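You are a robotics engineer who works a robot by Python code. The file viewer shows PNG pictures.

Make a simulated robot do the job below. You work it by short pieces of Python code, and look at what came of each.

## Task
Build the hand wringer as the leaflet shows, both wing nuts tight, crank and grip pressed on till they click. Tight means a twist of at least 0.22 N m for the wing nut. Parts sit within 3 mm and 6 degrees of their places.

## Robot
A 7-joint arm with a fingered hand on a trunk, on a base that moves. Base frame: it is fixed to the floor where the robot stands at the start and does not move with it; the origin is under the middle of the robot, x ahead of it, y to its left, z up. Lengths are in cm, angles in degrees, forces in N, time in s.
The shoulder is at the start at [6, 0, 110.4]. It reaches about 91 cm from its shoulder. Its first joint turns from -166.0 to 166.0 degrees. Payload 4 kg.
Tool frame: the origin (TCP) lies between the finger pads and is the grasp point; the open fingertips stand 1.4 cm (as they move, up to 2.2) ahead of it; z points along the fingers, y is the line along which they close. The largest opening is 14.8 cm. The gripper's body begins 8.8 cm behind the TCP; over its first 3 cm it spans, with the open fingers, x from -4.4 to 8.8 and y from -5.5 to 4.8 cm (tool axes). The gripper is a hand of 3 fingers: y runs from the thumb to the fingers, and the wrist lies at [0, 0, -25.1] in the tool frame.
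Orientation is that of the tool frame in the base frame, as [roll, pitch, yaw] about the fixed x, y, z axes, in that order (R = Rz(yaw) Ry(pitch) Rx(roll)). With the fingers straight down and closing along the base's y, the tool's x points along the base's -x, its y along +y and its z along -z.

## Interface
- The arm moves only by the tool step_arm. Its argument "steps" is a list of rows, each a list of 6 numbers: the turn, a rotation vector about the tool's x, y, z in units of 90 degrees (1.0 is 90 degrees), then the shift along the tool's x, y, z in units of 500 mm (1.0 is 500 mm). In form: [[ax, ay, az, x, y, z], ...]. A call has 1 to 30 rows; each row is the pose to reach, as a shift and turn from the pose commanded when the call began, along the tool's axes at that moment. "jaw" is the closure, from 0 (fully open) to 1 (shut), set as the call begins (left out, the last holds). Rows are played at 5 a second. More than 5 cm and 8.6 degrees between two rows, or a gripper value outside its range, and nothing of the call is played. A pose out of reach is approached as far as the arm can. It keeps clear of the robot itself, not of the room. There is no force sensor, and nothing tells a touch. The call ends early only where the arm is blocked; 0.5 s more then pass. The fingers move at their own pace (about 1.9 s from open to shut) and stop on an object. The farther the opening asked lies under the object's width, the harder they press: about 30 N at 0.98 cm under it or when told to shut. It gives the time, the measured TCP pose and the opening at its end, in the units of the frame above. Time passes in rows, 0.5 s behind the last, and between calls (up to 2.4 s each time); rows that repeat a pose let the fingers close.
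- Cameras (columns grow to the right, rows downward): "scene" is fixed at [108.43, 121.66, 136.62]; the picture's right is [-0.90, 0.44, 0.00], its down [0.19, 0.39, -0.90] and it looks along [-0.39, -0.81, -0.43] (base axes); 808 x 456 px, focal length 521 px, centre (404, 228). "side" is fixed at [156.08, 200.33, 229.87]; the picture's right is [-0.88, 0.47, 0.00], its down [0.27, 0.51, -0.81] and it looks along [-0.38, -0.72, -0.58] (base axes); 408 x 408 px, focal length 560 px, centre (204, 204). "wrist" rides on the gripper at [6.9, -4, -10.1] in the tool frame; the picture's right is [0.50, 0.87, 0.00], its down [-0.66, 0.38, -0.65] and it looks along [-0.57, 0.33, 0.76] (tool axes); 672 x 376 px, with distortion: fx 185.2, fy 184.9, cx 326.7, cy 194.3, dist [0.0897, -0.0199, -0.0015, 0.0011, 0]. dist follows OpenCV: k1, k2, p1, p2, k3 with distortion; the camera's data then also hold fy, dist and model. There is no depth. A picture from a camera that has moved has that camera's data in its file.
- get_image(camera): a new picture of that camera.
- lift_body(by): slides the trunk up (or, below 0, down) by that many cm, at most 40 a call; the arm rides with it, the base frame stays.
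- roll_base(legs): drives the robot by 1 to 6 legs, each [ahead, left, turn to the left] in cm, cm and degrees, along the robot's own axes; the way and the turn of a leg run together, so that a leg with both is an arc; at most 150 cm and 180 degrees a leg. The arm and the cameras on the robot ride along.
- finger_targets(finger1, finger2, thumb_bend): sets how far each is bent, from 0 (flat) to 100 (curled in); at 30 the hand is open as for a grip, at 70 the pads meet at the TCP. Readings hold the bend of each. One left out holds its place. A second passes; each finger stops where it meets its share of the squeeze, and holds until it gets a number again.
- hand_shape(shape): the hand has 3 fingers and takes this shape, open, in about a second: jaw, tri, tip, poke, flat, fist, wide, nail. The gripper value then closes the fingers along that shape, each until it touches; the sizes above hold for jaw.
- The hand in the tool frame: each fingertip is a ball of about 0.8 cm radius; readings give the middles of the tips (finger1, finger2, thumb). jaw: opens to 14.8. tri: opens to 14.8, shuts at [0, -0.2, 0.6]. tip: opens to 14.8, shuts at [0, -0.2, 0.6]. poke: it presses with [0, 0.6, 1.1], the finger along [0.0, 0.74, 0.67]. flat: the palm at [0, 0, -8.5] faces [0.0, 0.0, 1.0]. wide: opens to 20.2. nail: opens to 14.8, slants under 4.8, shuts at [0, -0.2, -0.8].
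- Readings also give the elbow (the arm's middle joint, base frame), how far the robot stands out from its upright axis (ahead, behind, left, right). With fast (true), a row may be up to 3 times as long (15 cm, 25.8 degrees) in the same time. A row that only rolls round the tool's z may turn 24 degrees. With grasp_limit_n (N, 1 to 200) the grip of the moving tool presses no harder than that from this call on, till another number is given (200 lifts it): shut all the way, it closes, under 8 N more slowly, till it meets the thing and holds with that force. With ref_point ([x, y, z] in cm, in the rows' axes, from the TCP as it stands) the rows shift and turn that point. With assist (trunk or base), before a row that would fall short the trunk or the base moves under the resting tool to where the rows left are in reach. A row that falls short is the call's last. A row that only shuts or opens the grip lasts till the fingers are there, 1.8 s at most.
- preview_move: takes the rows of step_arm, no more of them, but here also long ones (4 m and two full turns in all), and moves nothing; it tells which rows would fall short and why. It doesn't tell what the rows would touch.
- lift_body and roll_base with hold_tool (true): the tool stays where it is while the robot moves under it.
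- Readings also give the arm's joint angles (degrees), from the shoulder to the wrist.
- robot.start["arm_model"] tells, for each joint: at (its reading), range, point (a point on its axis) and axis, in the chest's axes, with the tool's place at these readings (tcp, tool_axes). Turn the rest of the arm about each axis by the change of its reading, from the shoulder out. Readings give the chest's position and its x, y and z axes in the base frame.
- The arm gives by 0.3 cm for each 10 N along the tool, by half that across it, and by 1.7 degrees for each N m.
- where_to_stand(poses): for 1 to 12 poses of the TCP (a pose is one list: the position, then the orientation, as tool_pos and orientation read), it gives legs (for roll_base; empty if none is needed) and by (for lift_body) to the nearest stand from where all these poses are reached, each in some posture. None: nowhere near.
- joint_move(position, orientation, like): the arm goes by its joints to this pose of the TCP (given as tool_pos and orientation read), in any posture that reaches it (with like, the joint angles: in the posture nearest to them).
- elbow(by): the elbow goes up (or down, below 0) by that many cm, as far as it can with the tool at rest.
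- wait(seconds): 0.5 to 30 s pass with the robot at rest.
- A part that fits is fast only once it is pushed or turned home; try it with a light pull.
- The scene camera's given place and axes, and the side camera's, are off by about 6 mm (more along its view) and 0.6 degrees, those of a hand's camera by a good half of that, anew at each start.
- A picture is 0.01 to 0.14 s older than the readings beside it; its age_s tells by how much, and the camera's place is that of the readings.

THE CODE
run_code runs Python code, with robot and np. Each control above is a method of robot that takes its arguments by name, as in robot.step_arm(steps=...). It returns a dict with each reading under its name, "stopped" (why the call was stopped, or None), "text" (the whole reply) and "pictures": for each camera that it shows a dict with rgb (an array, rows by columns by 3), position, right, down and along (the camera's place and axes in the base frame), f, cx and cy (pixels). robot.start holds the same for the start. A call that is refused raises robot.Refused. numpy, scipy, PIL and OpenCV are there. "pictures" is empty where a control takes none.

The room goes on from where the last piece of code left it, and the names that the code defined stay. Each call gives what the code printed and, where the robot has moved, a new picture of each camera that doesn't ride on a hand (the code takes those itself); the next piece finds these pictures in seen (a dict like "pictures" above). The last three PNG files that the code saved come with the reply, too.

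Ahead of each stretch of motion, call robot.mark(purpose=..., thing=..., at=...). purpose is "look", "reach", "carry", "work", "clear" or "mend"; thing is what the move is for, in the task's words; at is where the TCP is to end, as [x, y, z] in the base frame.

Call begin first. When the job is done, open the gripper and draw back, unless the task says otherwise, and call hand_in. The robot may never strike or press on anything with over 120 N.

Request:
begin()

```text
The code runs in /workdir/runs/start0.
clock: 0.0
tool_pos: [34.62, -8.04, 111.76]
orientation: [179.9, 0.1, 179.9]
opening: 14.77
shape: jaw
bend: [30.0, 30.0, 30.0]
fingertips: [[7.14, 4.1, 0.65], [-7.07, 4.02, 0.65], [0.03, -8.23, 0.54]]
joint angles: [13.0, -9.6, -2.3, 119.0, -0.4, 70.6, -105.1]
elbow: [4.0, 0.5, 144.13]
trunk travel left (down, up): [-53.9, 5.1]
robot x, y, heading: [-0.27, 0.1, -0.2]
stands out: [42.9, 28.5, 34.2, 26.1]
chest position: [-0.01, -0.01, 110.39]
chest axes: [[1.0, 0.0, 0.0], [0.0, 1.0, -0.0001], [0.0, 0.0001, 1.0]]
at 0 s; pictures: scene, side
```

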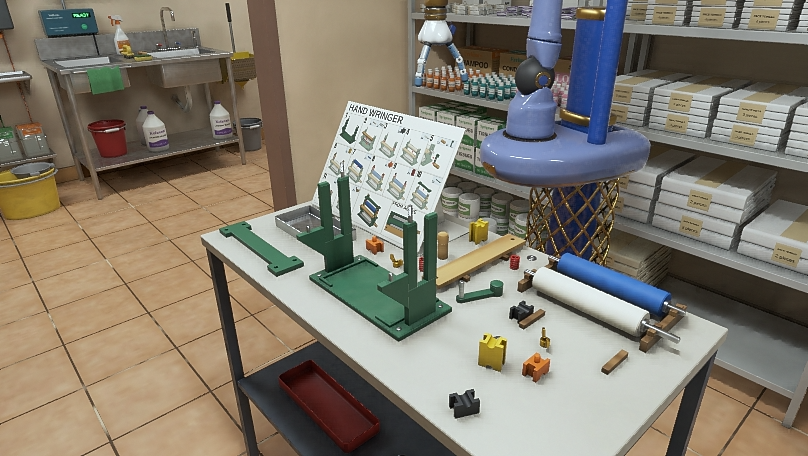

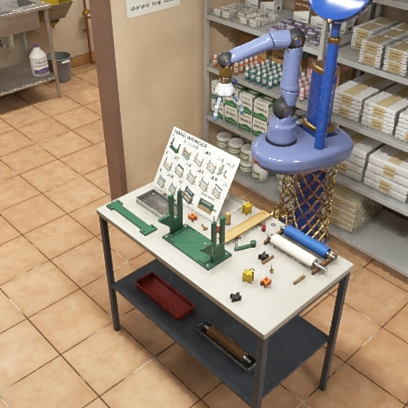

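```python
from PIL import Image
import cv2, json
print(robot.start.keys())
print(robot.start['arm_model'])
print(robot.start['text'])
def sv(name, rgb, box=None, s=1):
    im=Image.fromarray(np.asarray(rgb).astype(np.uint8))
    if box: im=im.crop(box)
    if s!=1: im=im.resize((int(im.width*s),int(im.height*s)),Image.LANCZOS)
    im.save(name)
r=robot.get_image(camera='wrist')
print(r.keys()); 
w0=r['pictures']['wrist']
print({k:v for k,v in w0.items() if k!='rgb'})
sv('w.png',w0['rgb'],s=2)
sc=robot.start['pictures']['scene']
print({k:v for k,v in sc.items() if k!='rgb'})
sv('a.png',sc['rgb'],(310,90,480,260),6)
sv('b.png',sc['rgb'],(190,160,740,440),3)
```

```text
dict_keys(['stopped', 'text', 'clock', 'tool_pos', 'orientation', 'opening', 'shape', 'bend', 'fingertips', 'joint angles', 'elbow', 'trunk travel left (down, up)', 'robot x, y, heading', 'stands out', 'chest position', 'chest axes', 'pictures', 'arm_model'])
{'at': [13.01, -9.61, -2.26, 119.05, -0.4, 70.55, -105.11], 'range': [[-164.0, 164.0], [-84.0, 118.0], [-147.0, 147.0], [2.0, 147.0], [-164.0, 164.0], [-115.0, 115.0], [-172.0, 172.0]], 'point': [[6.0, -0.01, -16.17], [6.0, -0.01, 0.02], [4.36, 0.37, 9.98], [4.0, 0.31, 33.82], [14.59, -2.58, 33.81], [34.61, -7.98, 26.49], [34.61, -7.98, 19.49]], 'axis': [[0.0, 0.0001, -1.0], [0.2251, 0.9743, 0.0001], [-0.1627, 0.0375, 0.986], [0.2628, 0.9648, 0.0066], [0.9104, -0.2457, -0.3329], [0.2606, 0.9654, 0.0], [0.0, 0.0, -1.0]], 'slides': [False, False, False, False, False, False, False], 'tcp': [34.61, -7.98, 1.42], 'tool_axes': [[-1.0, 0.0, 0.0], [0.0, 1.0, 0.0], [0.0, 0.0, -1.0]]}
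clock: 0.0
tool_pos: [34.62, -8.04, 111.76]
orientation: [179.9, 0.1, 179.9]
opening: 14.77
shape: jaw
bend: [30.0, 30.0, 30.0]
fingertips: [[7.14, 4.1, 0.65], [-7.07, 4.02, 0.65], [0.03, -8.23, 0.54]]
joint angles: [13.0, -9.6, -2.3, 119.0, -0.4, 70.6, -105.1]
elbow: [4.0, 0.5, 144.13]
trunk travel left (down, up): [-53.9, 5.1]
robot x, y, heading: [-0.27, 0.1, -0.2]
stands out: [42.9, 28.5, 34.2, 26.1]
chest position: [-0.01, -0.01, 110.39]
chest axes: [[1.0, 0.0, 0.0], [0.0, 1.0, -0.0001], [0.0, 0.0001, 1.0]]
dict_keys(['stopped', 'text', 'taken', 'pictures'])
{'position': array([ 27.7 , -12.07, 121.79]), 'right': array([-0.5006,  0.8657, -0.001 ]), 'down': array([0.6549, 0.3794, 0.6535]), 'along': array([ 0.5662,  0.3266, -0.7568]), 'f': 185.2, 'cx': 326.7, 'cy': 194.3, 'fy': 184.9, 'dist': array([ 0.0897, -0.0199, -0.0015,  0.0011,  0.    ]), 'model': 'radial', 'age_s': 0.05}
{'position': array([108.43, 121.66, 136.62]), 'right': array([-0.8998,  0.4364,  0.    ]), 'down': array([ 0.1893,  0.3904, -0.901 ]), 'along': array([-0.3932, -0.8107, -0.4339]), 'f': 521.3, 'cx': 404.0, 'cy': 228.0, 'age_s': 0.054}
at 0 s; pictures: w.png, a.png, b.png
```

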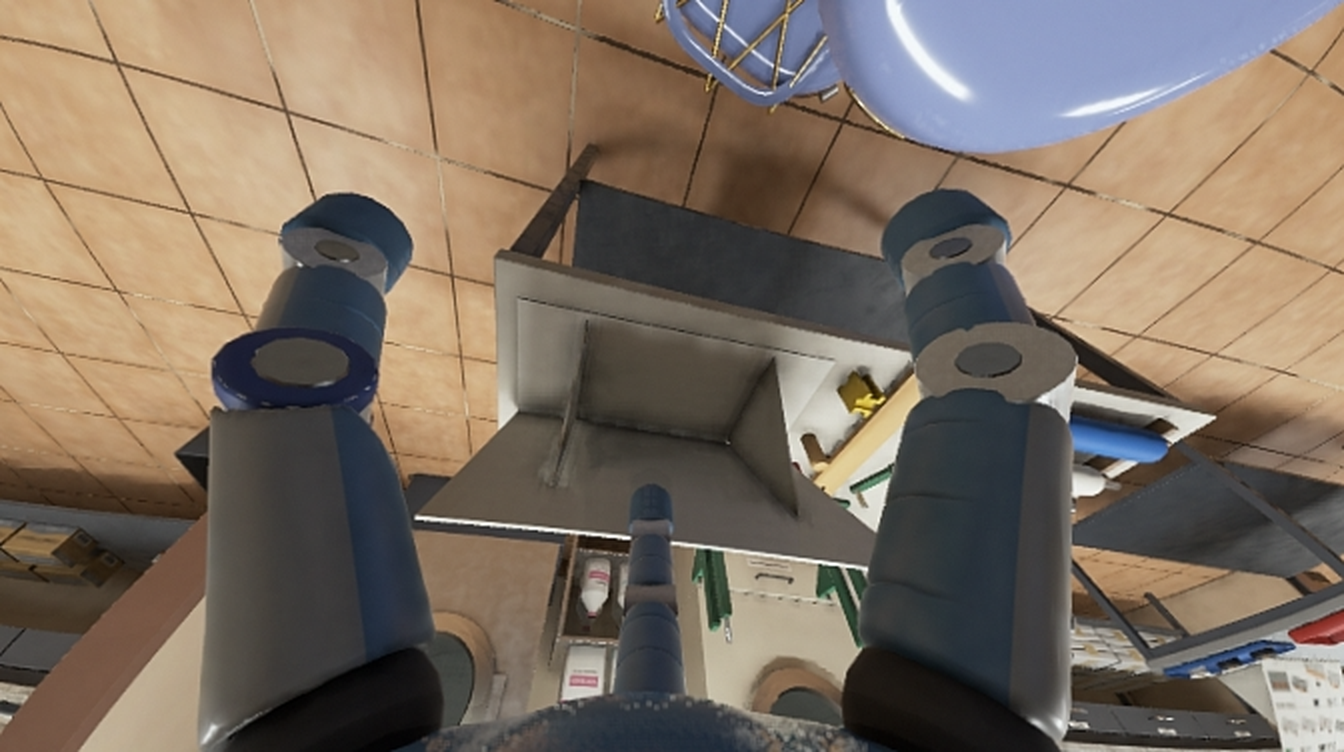

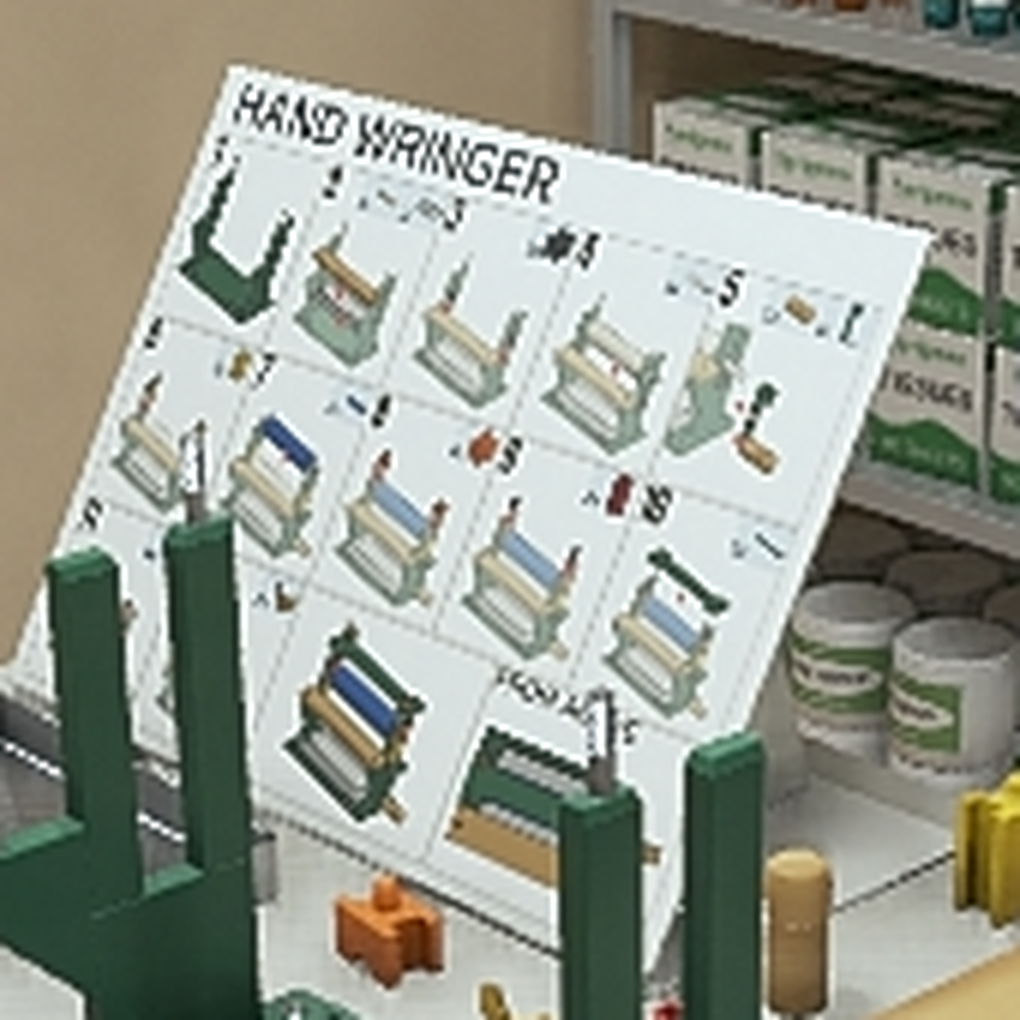

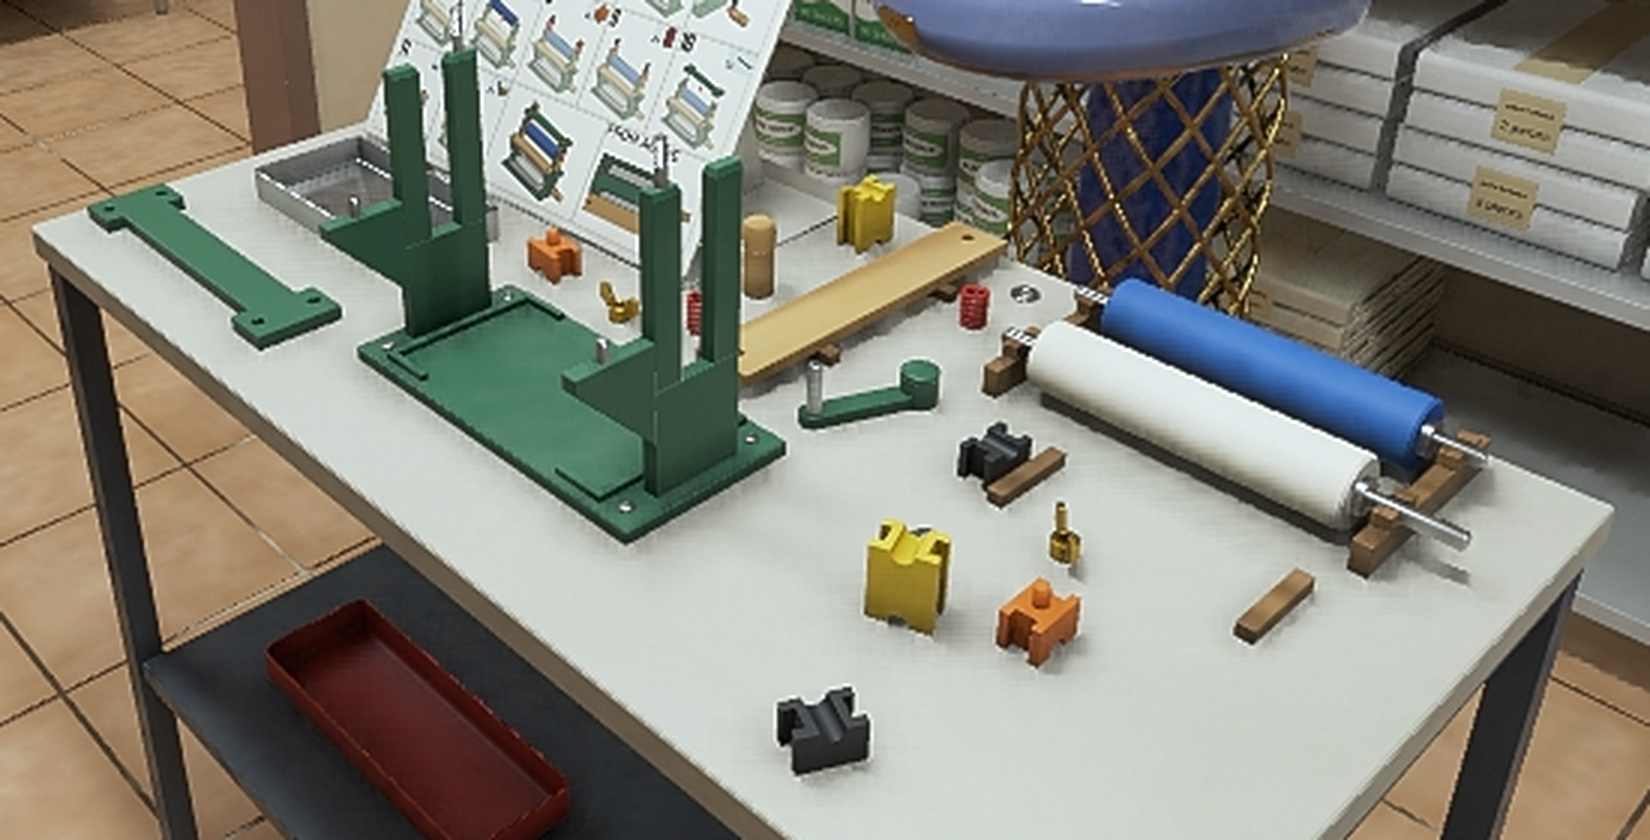

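```python
from scipy.spatial.transform import Rotation as Rot
from scipy.optimize import least_squares
np.set_printoptions(precision=2,suppress=True,linewidth=160)
def camR(c): return np.array([c['right'],c['down'],c['along']],float)
def KD(c):
    K=np.array([[c['f'],0,c['cx']],[0,c.get('fy',c['f']),c['cy']],[0,0,1.]])
    D=np.array(c.get('dist',np.zeros(5)),float)
    return K,D
def proj(c,P):
    P=np.atleast_2d(np.array(P,float))
    Q=(P-np.array(c['position']))@camR(c).T
    x=Q[:,0]/Q[:,2]; y=Q[:,1]/Q[:,2]
    K,D=KD(c); k1,k2,p1,p2,k3=D
    r2=x*x+y*y; g=1+k1*r2+k2*r2*r2+k3*r2**3
    xd=x*g+2*p1*x*y+p2*(r2+2*x*x); yd=y*g+p1*(r2+2*y*y)+2*p2*x*y
    out=np.stack([K[0,0]*xd+K[0,2],K[1,1]*yd+K[1,2]],1)
    return out if len(out)>1 else out[0]
def ray(c,uv):
    K,D=KD(c); k1,k2,p1,p2,k3=D
    xd=(uv[0]-K[0,2])/K[0,0]; yd=(uv[1]-K[1,2])/K[1,1]
    x,y=xd,yd
    for i in range(60):
        r2=x*x+y*y; g=1+k1*r2+k2*r2*r2+k3*r2**3
        x=(xd-(2*p1*x*y+p2*(r2+2*x*x)))/g; y=(yd-(p1*(r2+2*y*y)+2*p2*x*y))/g
    d=np.array([x,y,1.])@camR(c)
    return d/np.linalg.norm(d)
def onz(c,uv,z):
    d=ray(c,uv); p=np.array(c['position'],float)
    return p+d*(z-p[2])/d[2]
def tri(obs):
    A=np.zeros((3,3)); b=np.zeros(3)
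    for c,uv in obs:
        d=ray(c,uv); M=np.eye(3)-np.outer(d,d)
        A+=M; b+=M@np.array(c['position'],float)
    P=np.linalg.solve(A,b)
    return P,[np.round(proj(c,P)-np.array(uv),1) for c,uv in obs]
sd=robot.start['pictures']['side']
print({k:v for k,v in sd.items() if k!='rgb'})
sv('a.png',sd['rgb'],(85,115,365,405),4)
# table corners
print(tri([(sc,(201,237)),(sd,(97,208))]))
print(tri([(sc,(727,329)),(sd,(353,264))]))
print(tri([(sc,(727,329)),(sd,(353,264)),(w0,(607,208))]))
```

```text
{'position': array([156.08, 200.33, 229.87]), 'right': array([-0.88,  0.47,  0.  ]), 'down': array([ 0.27,  0.51, -0.81]), 'along': array([-0.38, -0.72, -0.58]), 'f': 560.5, 'cx': 204.0, 'cy': 204.0, 'age_s': 0.022}
(array([102.55,  -5.65,  78.57]), [array([ 2.5, -3.1]), array([-1.1,  1.8])])
(array([24.44, 79.34, 80.35]), [array([1.5, 2.8]), array([-0.4, -1.2])])
(array([23.47, 78.77, 79.66]), [array([1. , 2.8]), array([ 0.2, -1.5]), array([-1.4,  0.1])])
at 0 s; pictures: a.png
```

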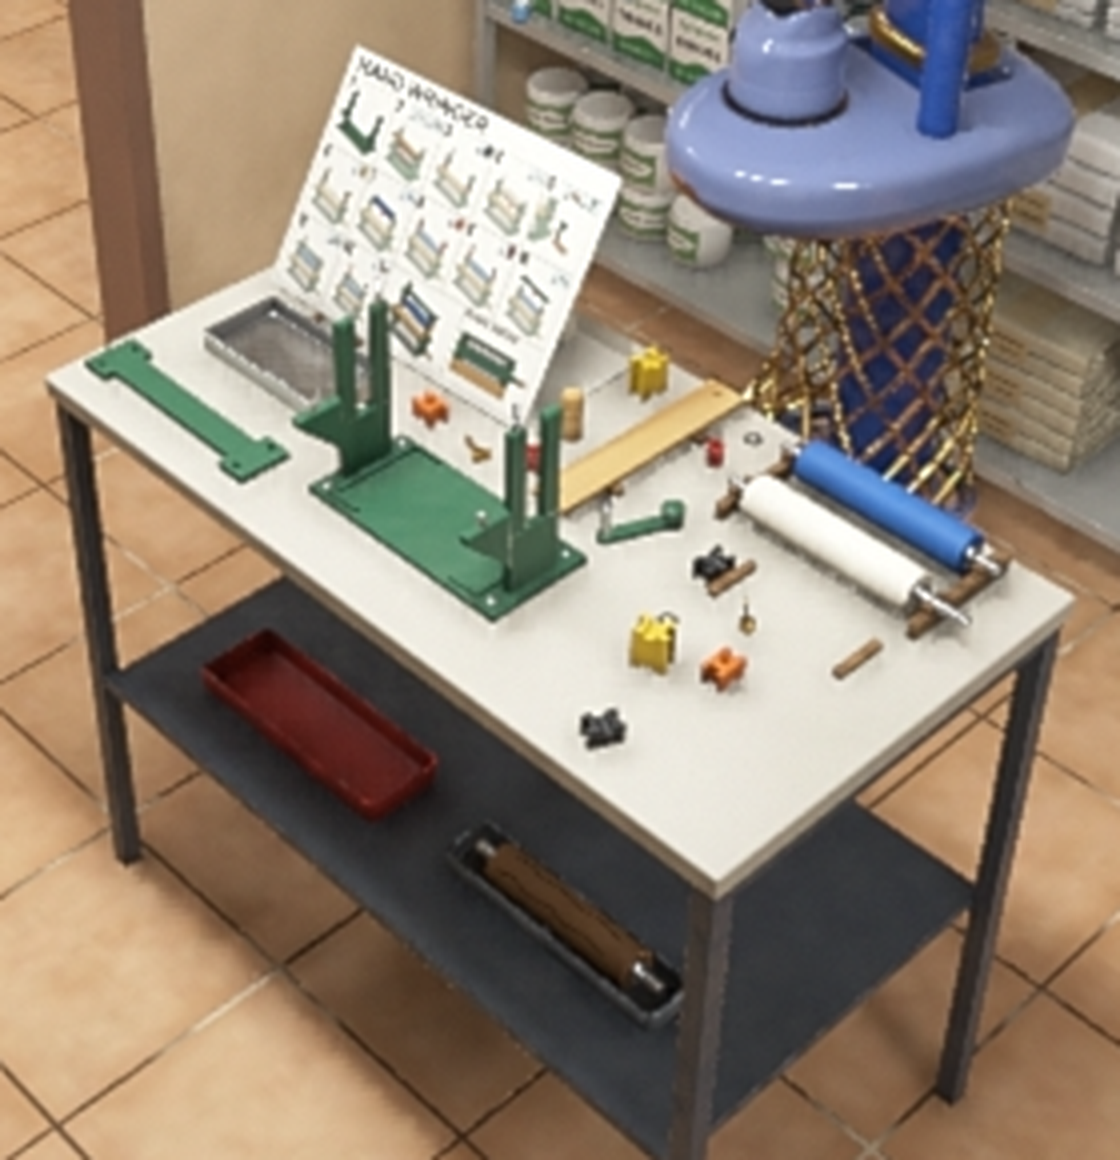

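```python
np.set_printoptions(precision=3,suppress=True,linewidth=160)
for n,uv in dict(A=(97,208),B=(353,264),C=(263.75,335.5)).items(): print(n,onz(sd,uv,79.5))
def topmap(c,z,x0,x1,y0,y1,ppc=10,grid=10):
    # image: up = +x, left = +y
    H=int((x1-x0)*ppc); W=int((y1-y0)*ppc)
    X=x1-(np.arange(H)+.5)/ppc; Y=y1-(np.arange(W)+.5)/ppc
    YY,XX=np.meshgrid(Y,X)
    P=np.stack([XX.ravel(),YY.ravel(),np.full(XX.size,z)],1)
    uv=proj(c,P).astype(np.float32)
    dep=(P-np.array(c['position']))@np.array(c['along'])
    uv[dep<0.1]=-100
    im=cv2.remap(np.asarray(c['rgb']).astype(np.uint8),uv[:,0].reshape(H,W),uv[:,1].reshape(H,W),cv2.INTER_CUBIC)
    if grid:
        for gx in np.arange(np.ceil(x0/grid)*grid,x1,grid):
            r=int((x1-gx)*ppc); cv2.line(im,(0,r),(W,r),(255,0,255),1); cv2.putText(im,'%g'%gx,(2,r-2),0,0.45,(0,0,255),1)
        for gy in np.arange(np.ceil(y0/grid)*grid,y1,grid):
            q=int((y1-gy)*ppc); cv2.line(im,(q,0),(q,H),(255,0,255),1); cv2.putText(im,'%g'%gy,(q+2,12),0,0.45,(0,0,255),1)
    return im
sv('a.png',topmap(sc,79.5,10,115,-40,110,9))
sv('b.png',topmap(sd,79.5,10,115,-40,110,7))
sv('c.png',topmap(w0,79.5,10,115,-40,110,7))
```

```text
A [101.955  -5.437  79.5  ]
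B [24.012 79.318 79.5  ]
C [75.892 93.767 79.5  ]
at 0 s; pictures: a.png, b.png, c.png
```

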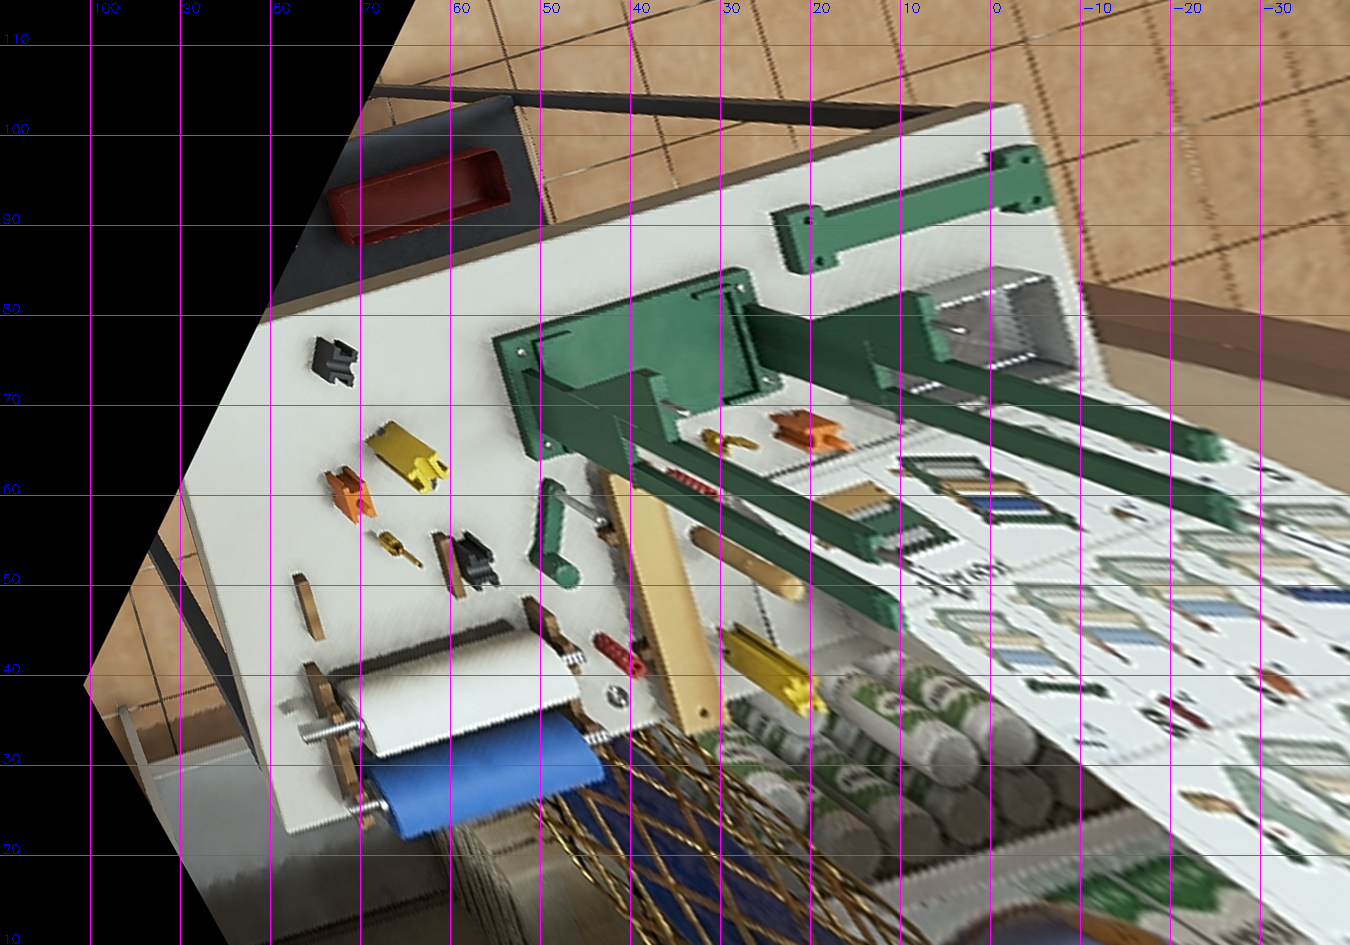

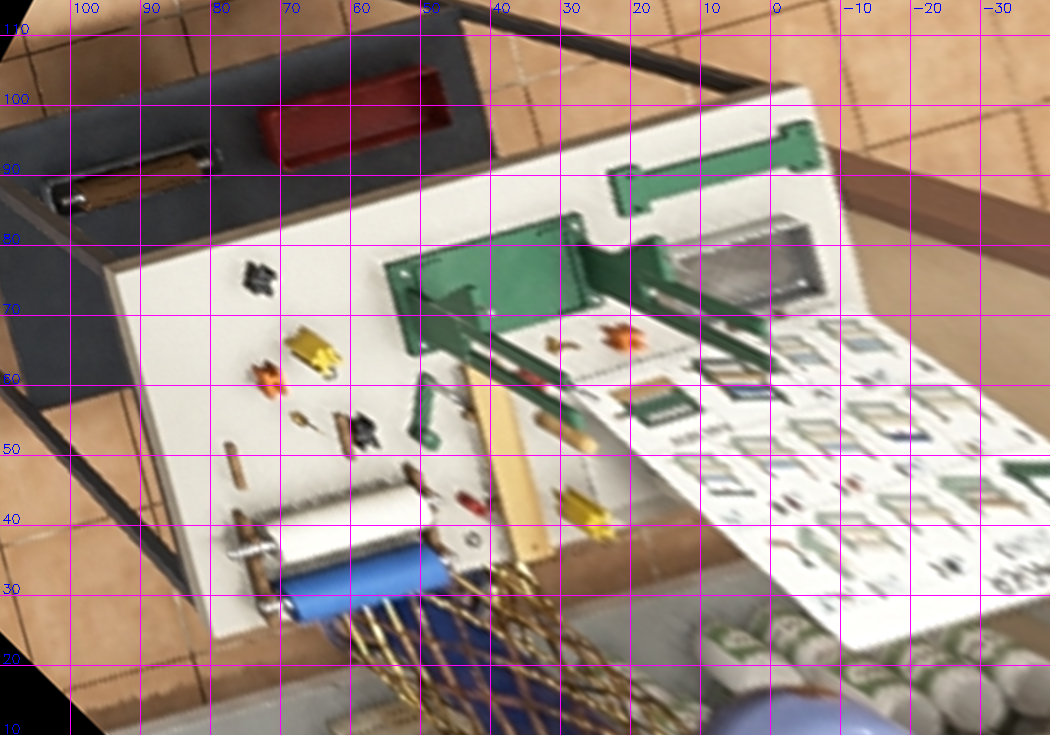

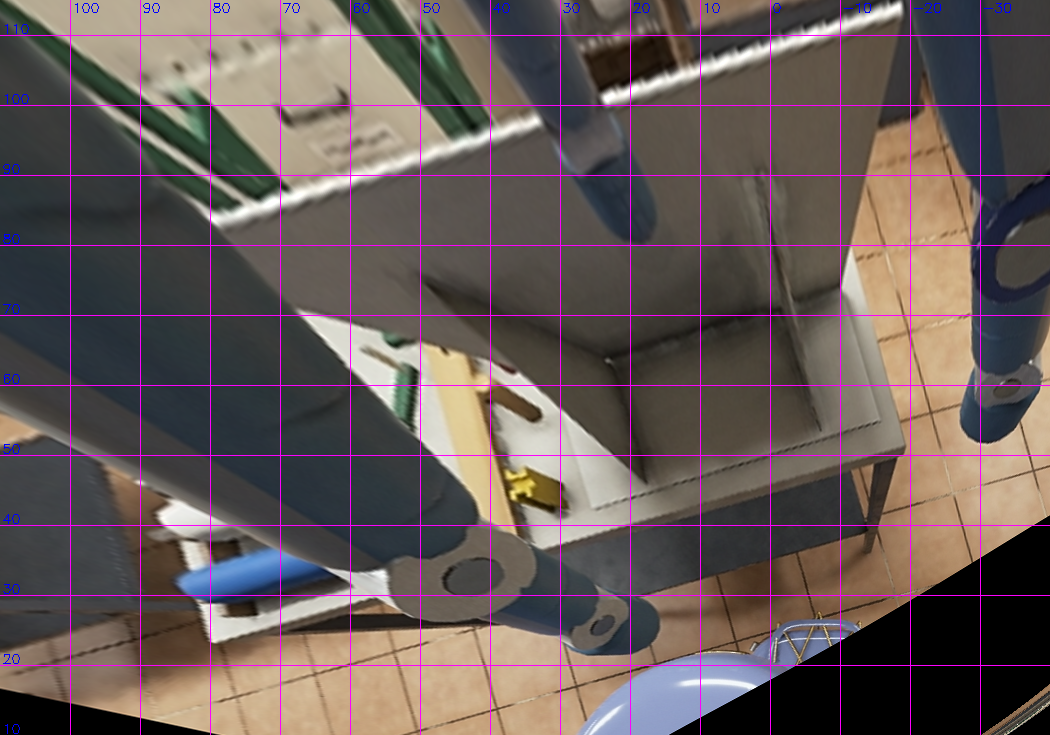

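```python
TH=np.radians(14.8)
RT=np.array([[np.cos(TH),-np.sin(TH),0],[np.sin(TH),np.cos(TH),0],[0,0,1]])
def T2B(p): return np.array(p,float)@RT.T
def B2T(p): return np.array(p,float)@RT
def camT(c):
    d=dict(c)
    for k in ('position','right','down','along'): d[k]=B2T(c[k])
    return d
sv('a.png',np.concatenate([topmap(camT(sc),0,-80,260,-200,220,1.8,20),topmap(camT(sd),0,-80,260,-200,220,1.8,20)],1))
sv('b.png',topmap(camT(w0),0,-80,260,-200,220,3,20))
sv('c.png',w0['rgb'],(300,0,480,90),7)
sdT=camT(sd); scT=camT(sc); w0T=camT(w0)
for n,uv in dict(A=(97,208),B=(353,264),C=(263.75,335.5)).items(): print(n,onz(sdT,uv,79.5))
print('foot',onz(sdT,(85+128/4,115+862/4),0),onz(sdT,(85+950/4,115+1100/4),0))
for z in (15,20,25,30,35): print(z,onz(sdT,(85+107/4,115+682/4),z),onz(sdT,(85+975/4,115+900/4),z))
```

```text
A [ 97.184 -31.301  79.5  ]
B [43.477 70.552 79.5  ]
C [97.327 71.27  79.5  ]
foot [ 97.059 -28.146   0.   ] [46.436 69.77   0.   ]
15 [ 87.123 -44.609  15.   ] [31.063 59.529 15.   ]
20 [ 89.797 -39.991  20.   ] [35.042 61.723 20.   ]
25 [ 92.472 -35.374  25.   ] [39.022 63.917 25.   ]
30 [ 95.147 -30.757  30.   ] [43.001 66.111 30.   ]
35 [ 97.822 -26.14   35.   ] [46.981 68.305 35.   ]
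at 0 s; pictures: a.png, b.png, c.png
```

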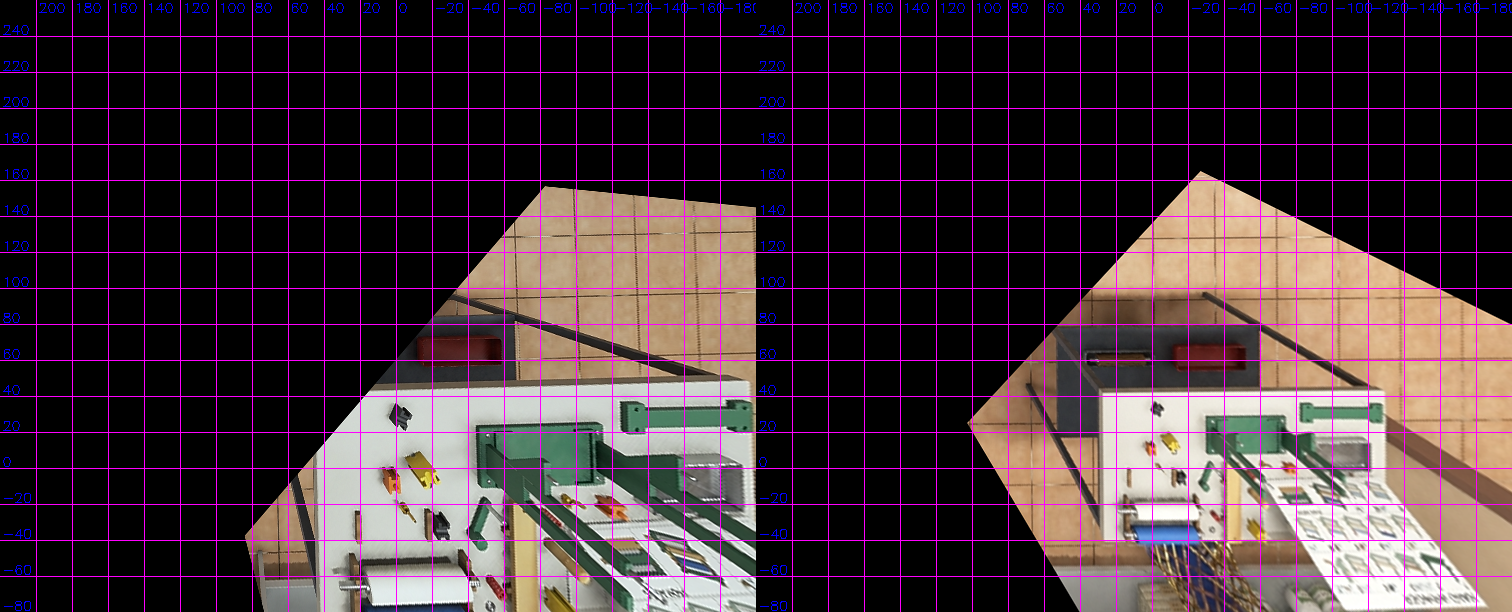

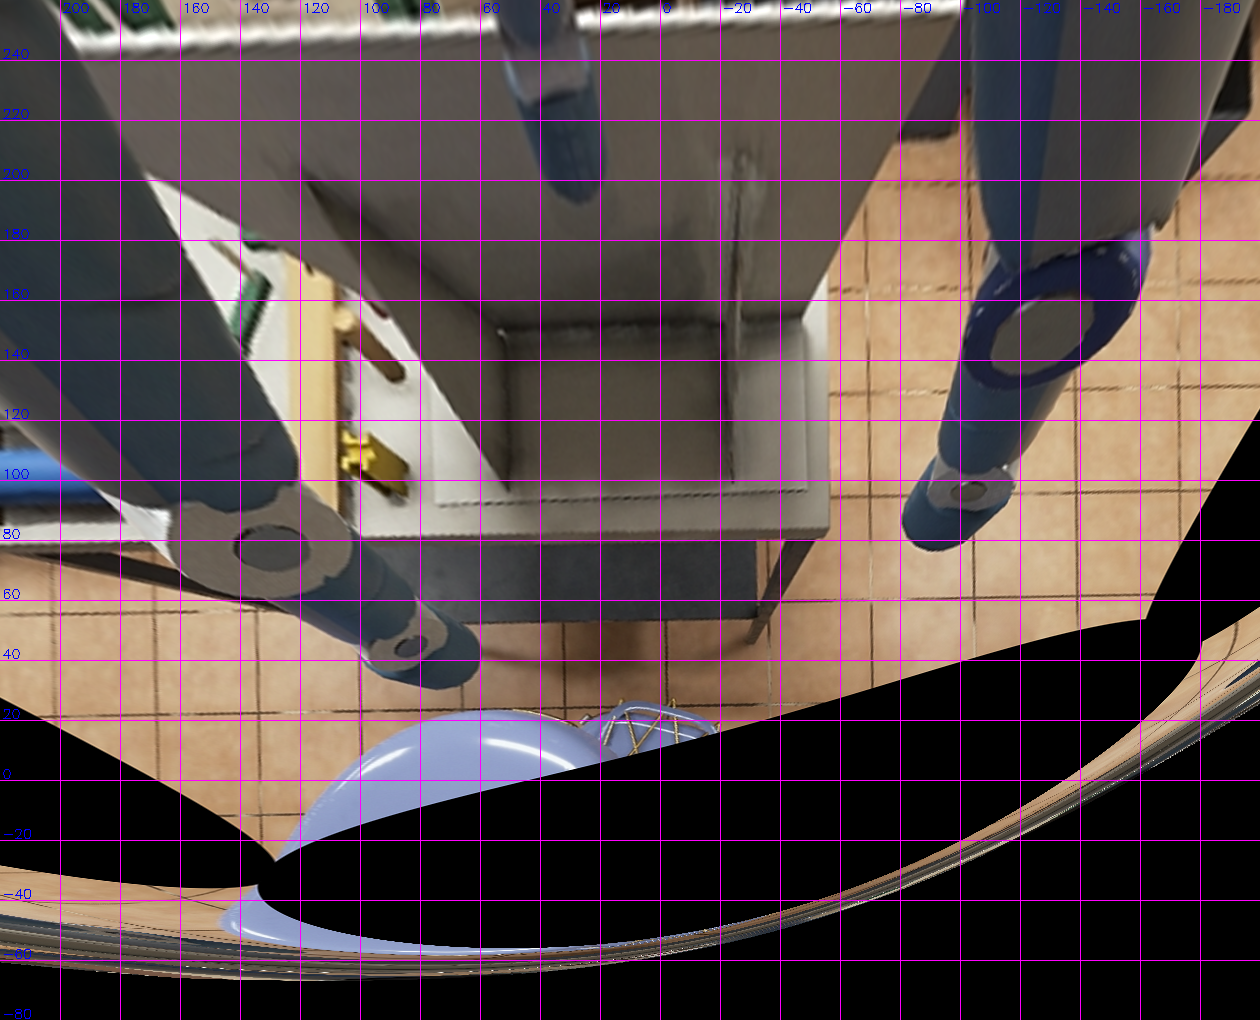

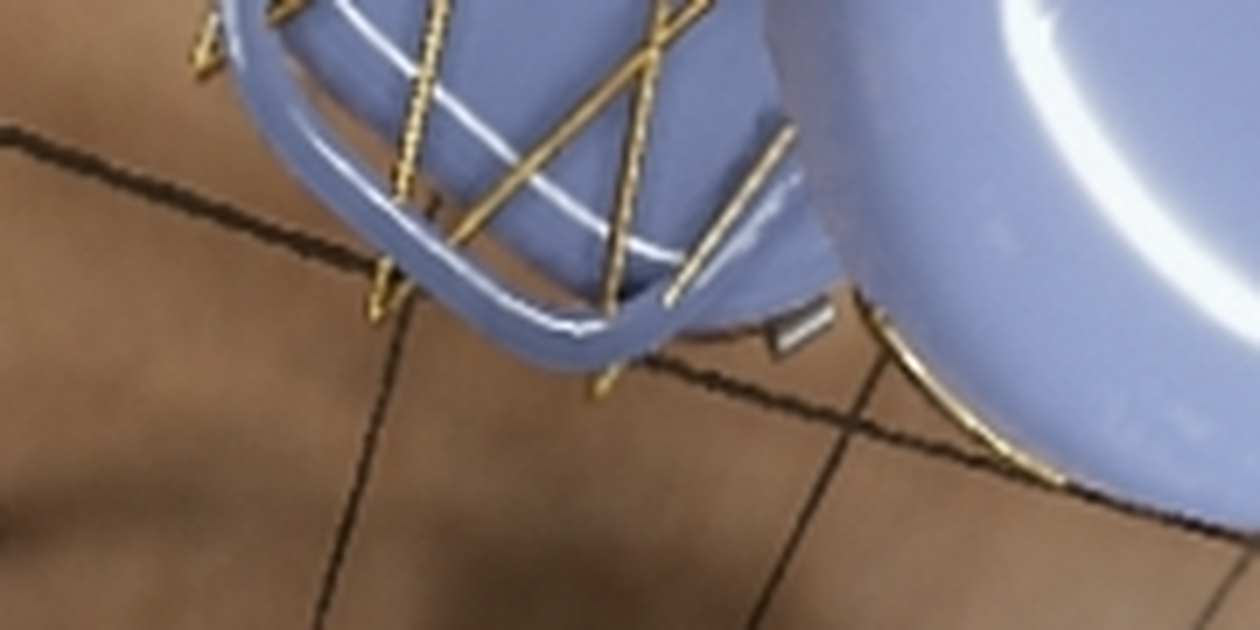

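```python
sv('a.png',topmap(w0T,0,-20,400,-200,400,2.2,40))
sv('b.png',w0['rgb'],(490,130,672,376),5)
for uv in [(592,222),(537,268),(670,285),(537,280),(575,333),(573,298)]:
    print(uv,onz(w0T,uv,0),onz(w0T,uv,20),onz(w0T,uv,80))
import inspect
print([m for m in dir(robot) if not m.startswith('_')])
def ori(R): return list(Rot.from_matrix(R).as_euler('xyz',degrees=True))
print(robot.where_to_stand(poses=[list(T2B([84,7,108]))+[180,0,180],list(T2B([78,31,108]))+[180,0,180]]))
print(robot.where_to_stand(poses=[list(T2B([47,30,80.5]))+[180,0,180],list(T2B([84,31,108]))+[180,0,180]]))
```

```text
(592, 222) [ 94.804 246.989   0.   ] [ 83.127 203.351  20.   ] [48.096 72.436 80.   ]
(537, 268) [171.362 277.91    0.   ] [147.113 229.194  20.   ] [74.366 83.047 80.   ]
(670, 285) [159.944 482.773   0.   ] [137.57  400.415  20.   ] [ 70.448 153.341  80.   ]
(537, 280) [194.567 304.705  -0.   ] [166.508 251.589  20.   ] [82.329 92.241 80.   ]
(575, 333) [341.655 562.405  -0.   ] [289.441 466.97   20.   ] [132.799 180.666  80.   ]
(573, 298) [222.018 397.121   0.   ] [189.451 328.829  20.   ] [ 91.748 123.952  80.   ]
['Refused', 'start']
{'stopped': None, 'text': 'legs: [[22.5, 22.5, 0.0], [0.0, 0.0, 15.0]]\nby: 0.0', 'legs': [[22.5, 22.5, 0.0], [0.0, 0.0, 15.0]], 'by': 0.0, 'pictures': {}}
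{'stopped': None, 'text': 'legs: [[45.0, 15.0, 0.0], [0.0, 0.0, 30.0]]\nby: -20.0', 'legs': [[45.0, 15.0, 0.0], [0.0, 0.0, 30.0]], 'by': -20.0, 'pictures': {}}
at 0 s; pictures: scene, side, a.png, b.png
```

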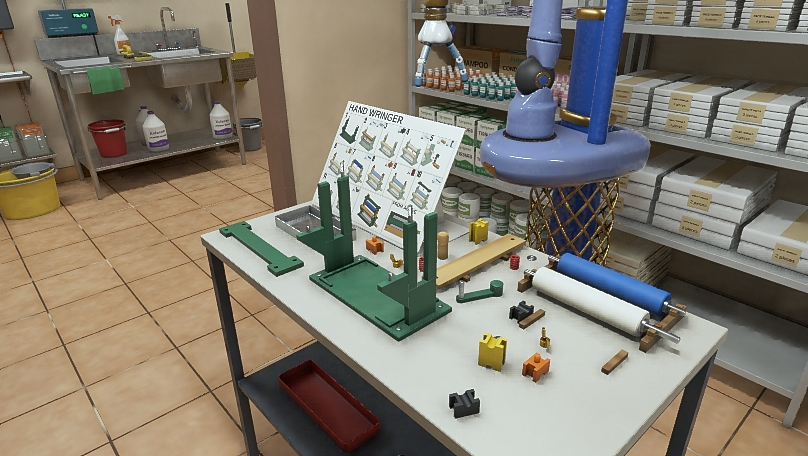

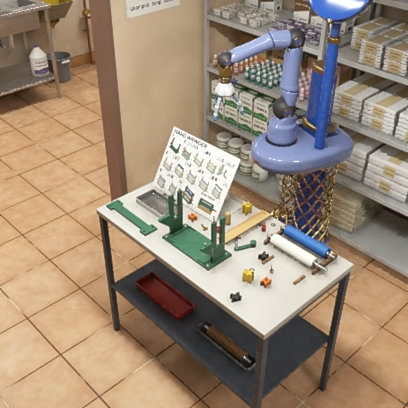

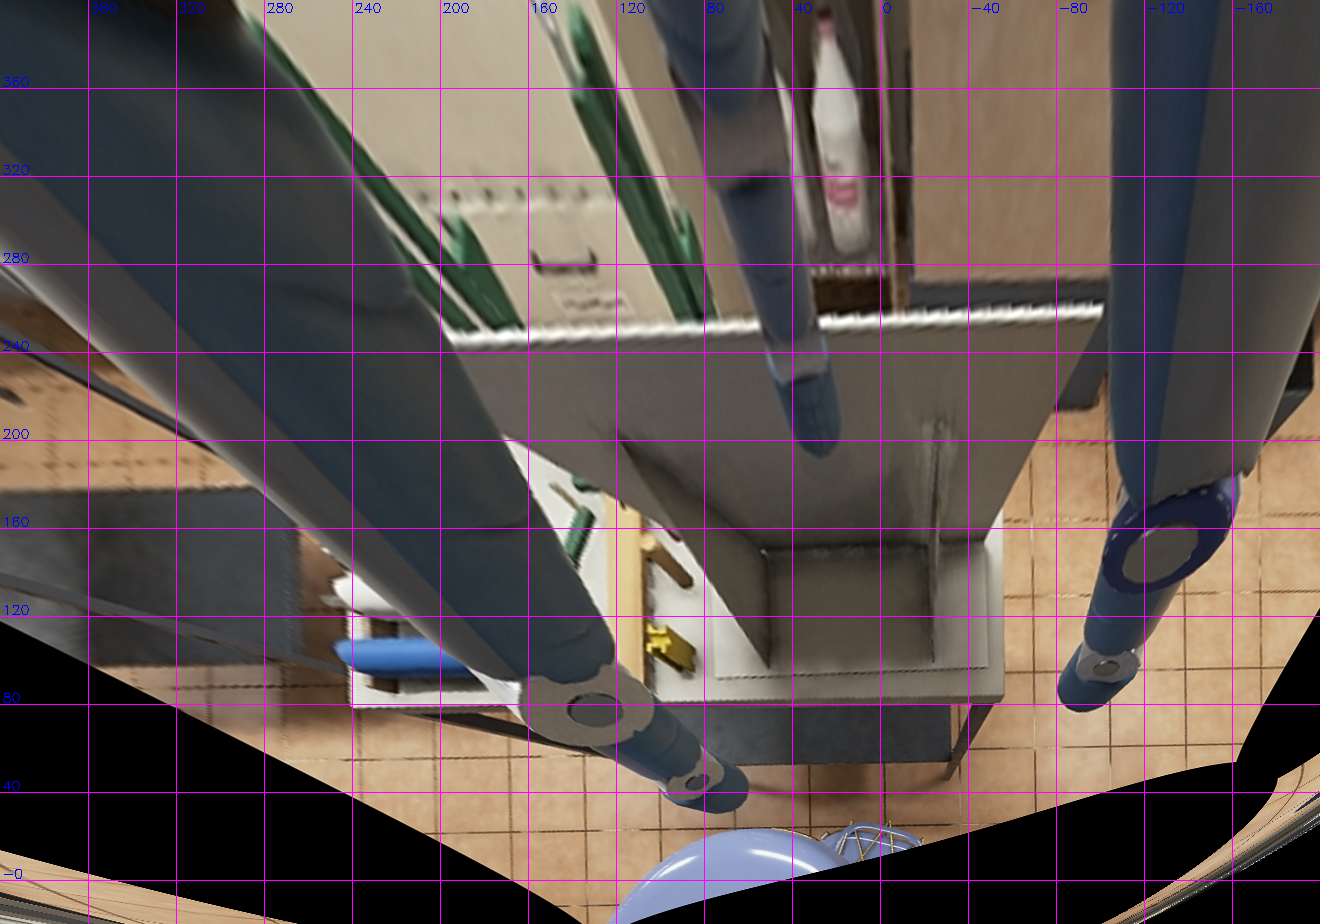

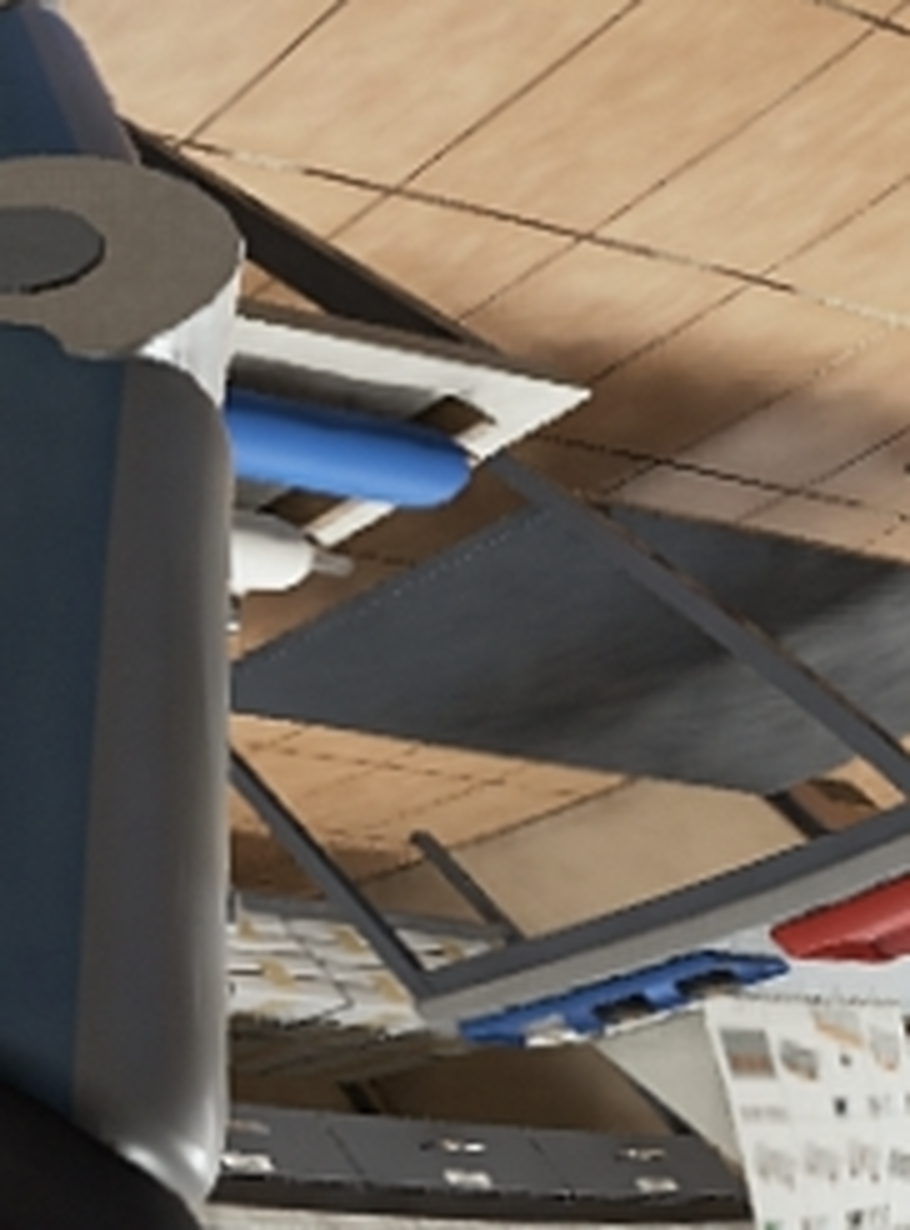

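```python
sv('a.png',sc['rgb'],(400,0,480,100),10)
sv('b.png',sc['rgb'],(420,205,580,315),9)
sv('c.png',topmap(scT,79.7,40,100,-35,73,13))
```

```text
at 0 s; pictures: a.png, b.png, c.png
```

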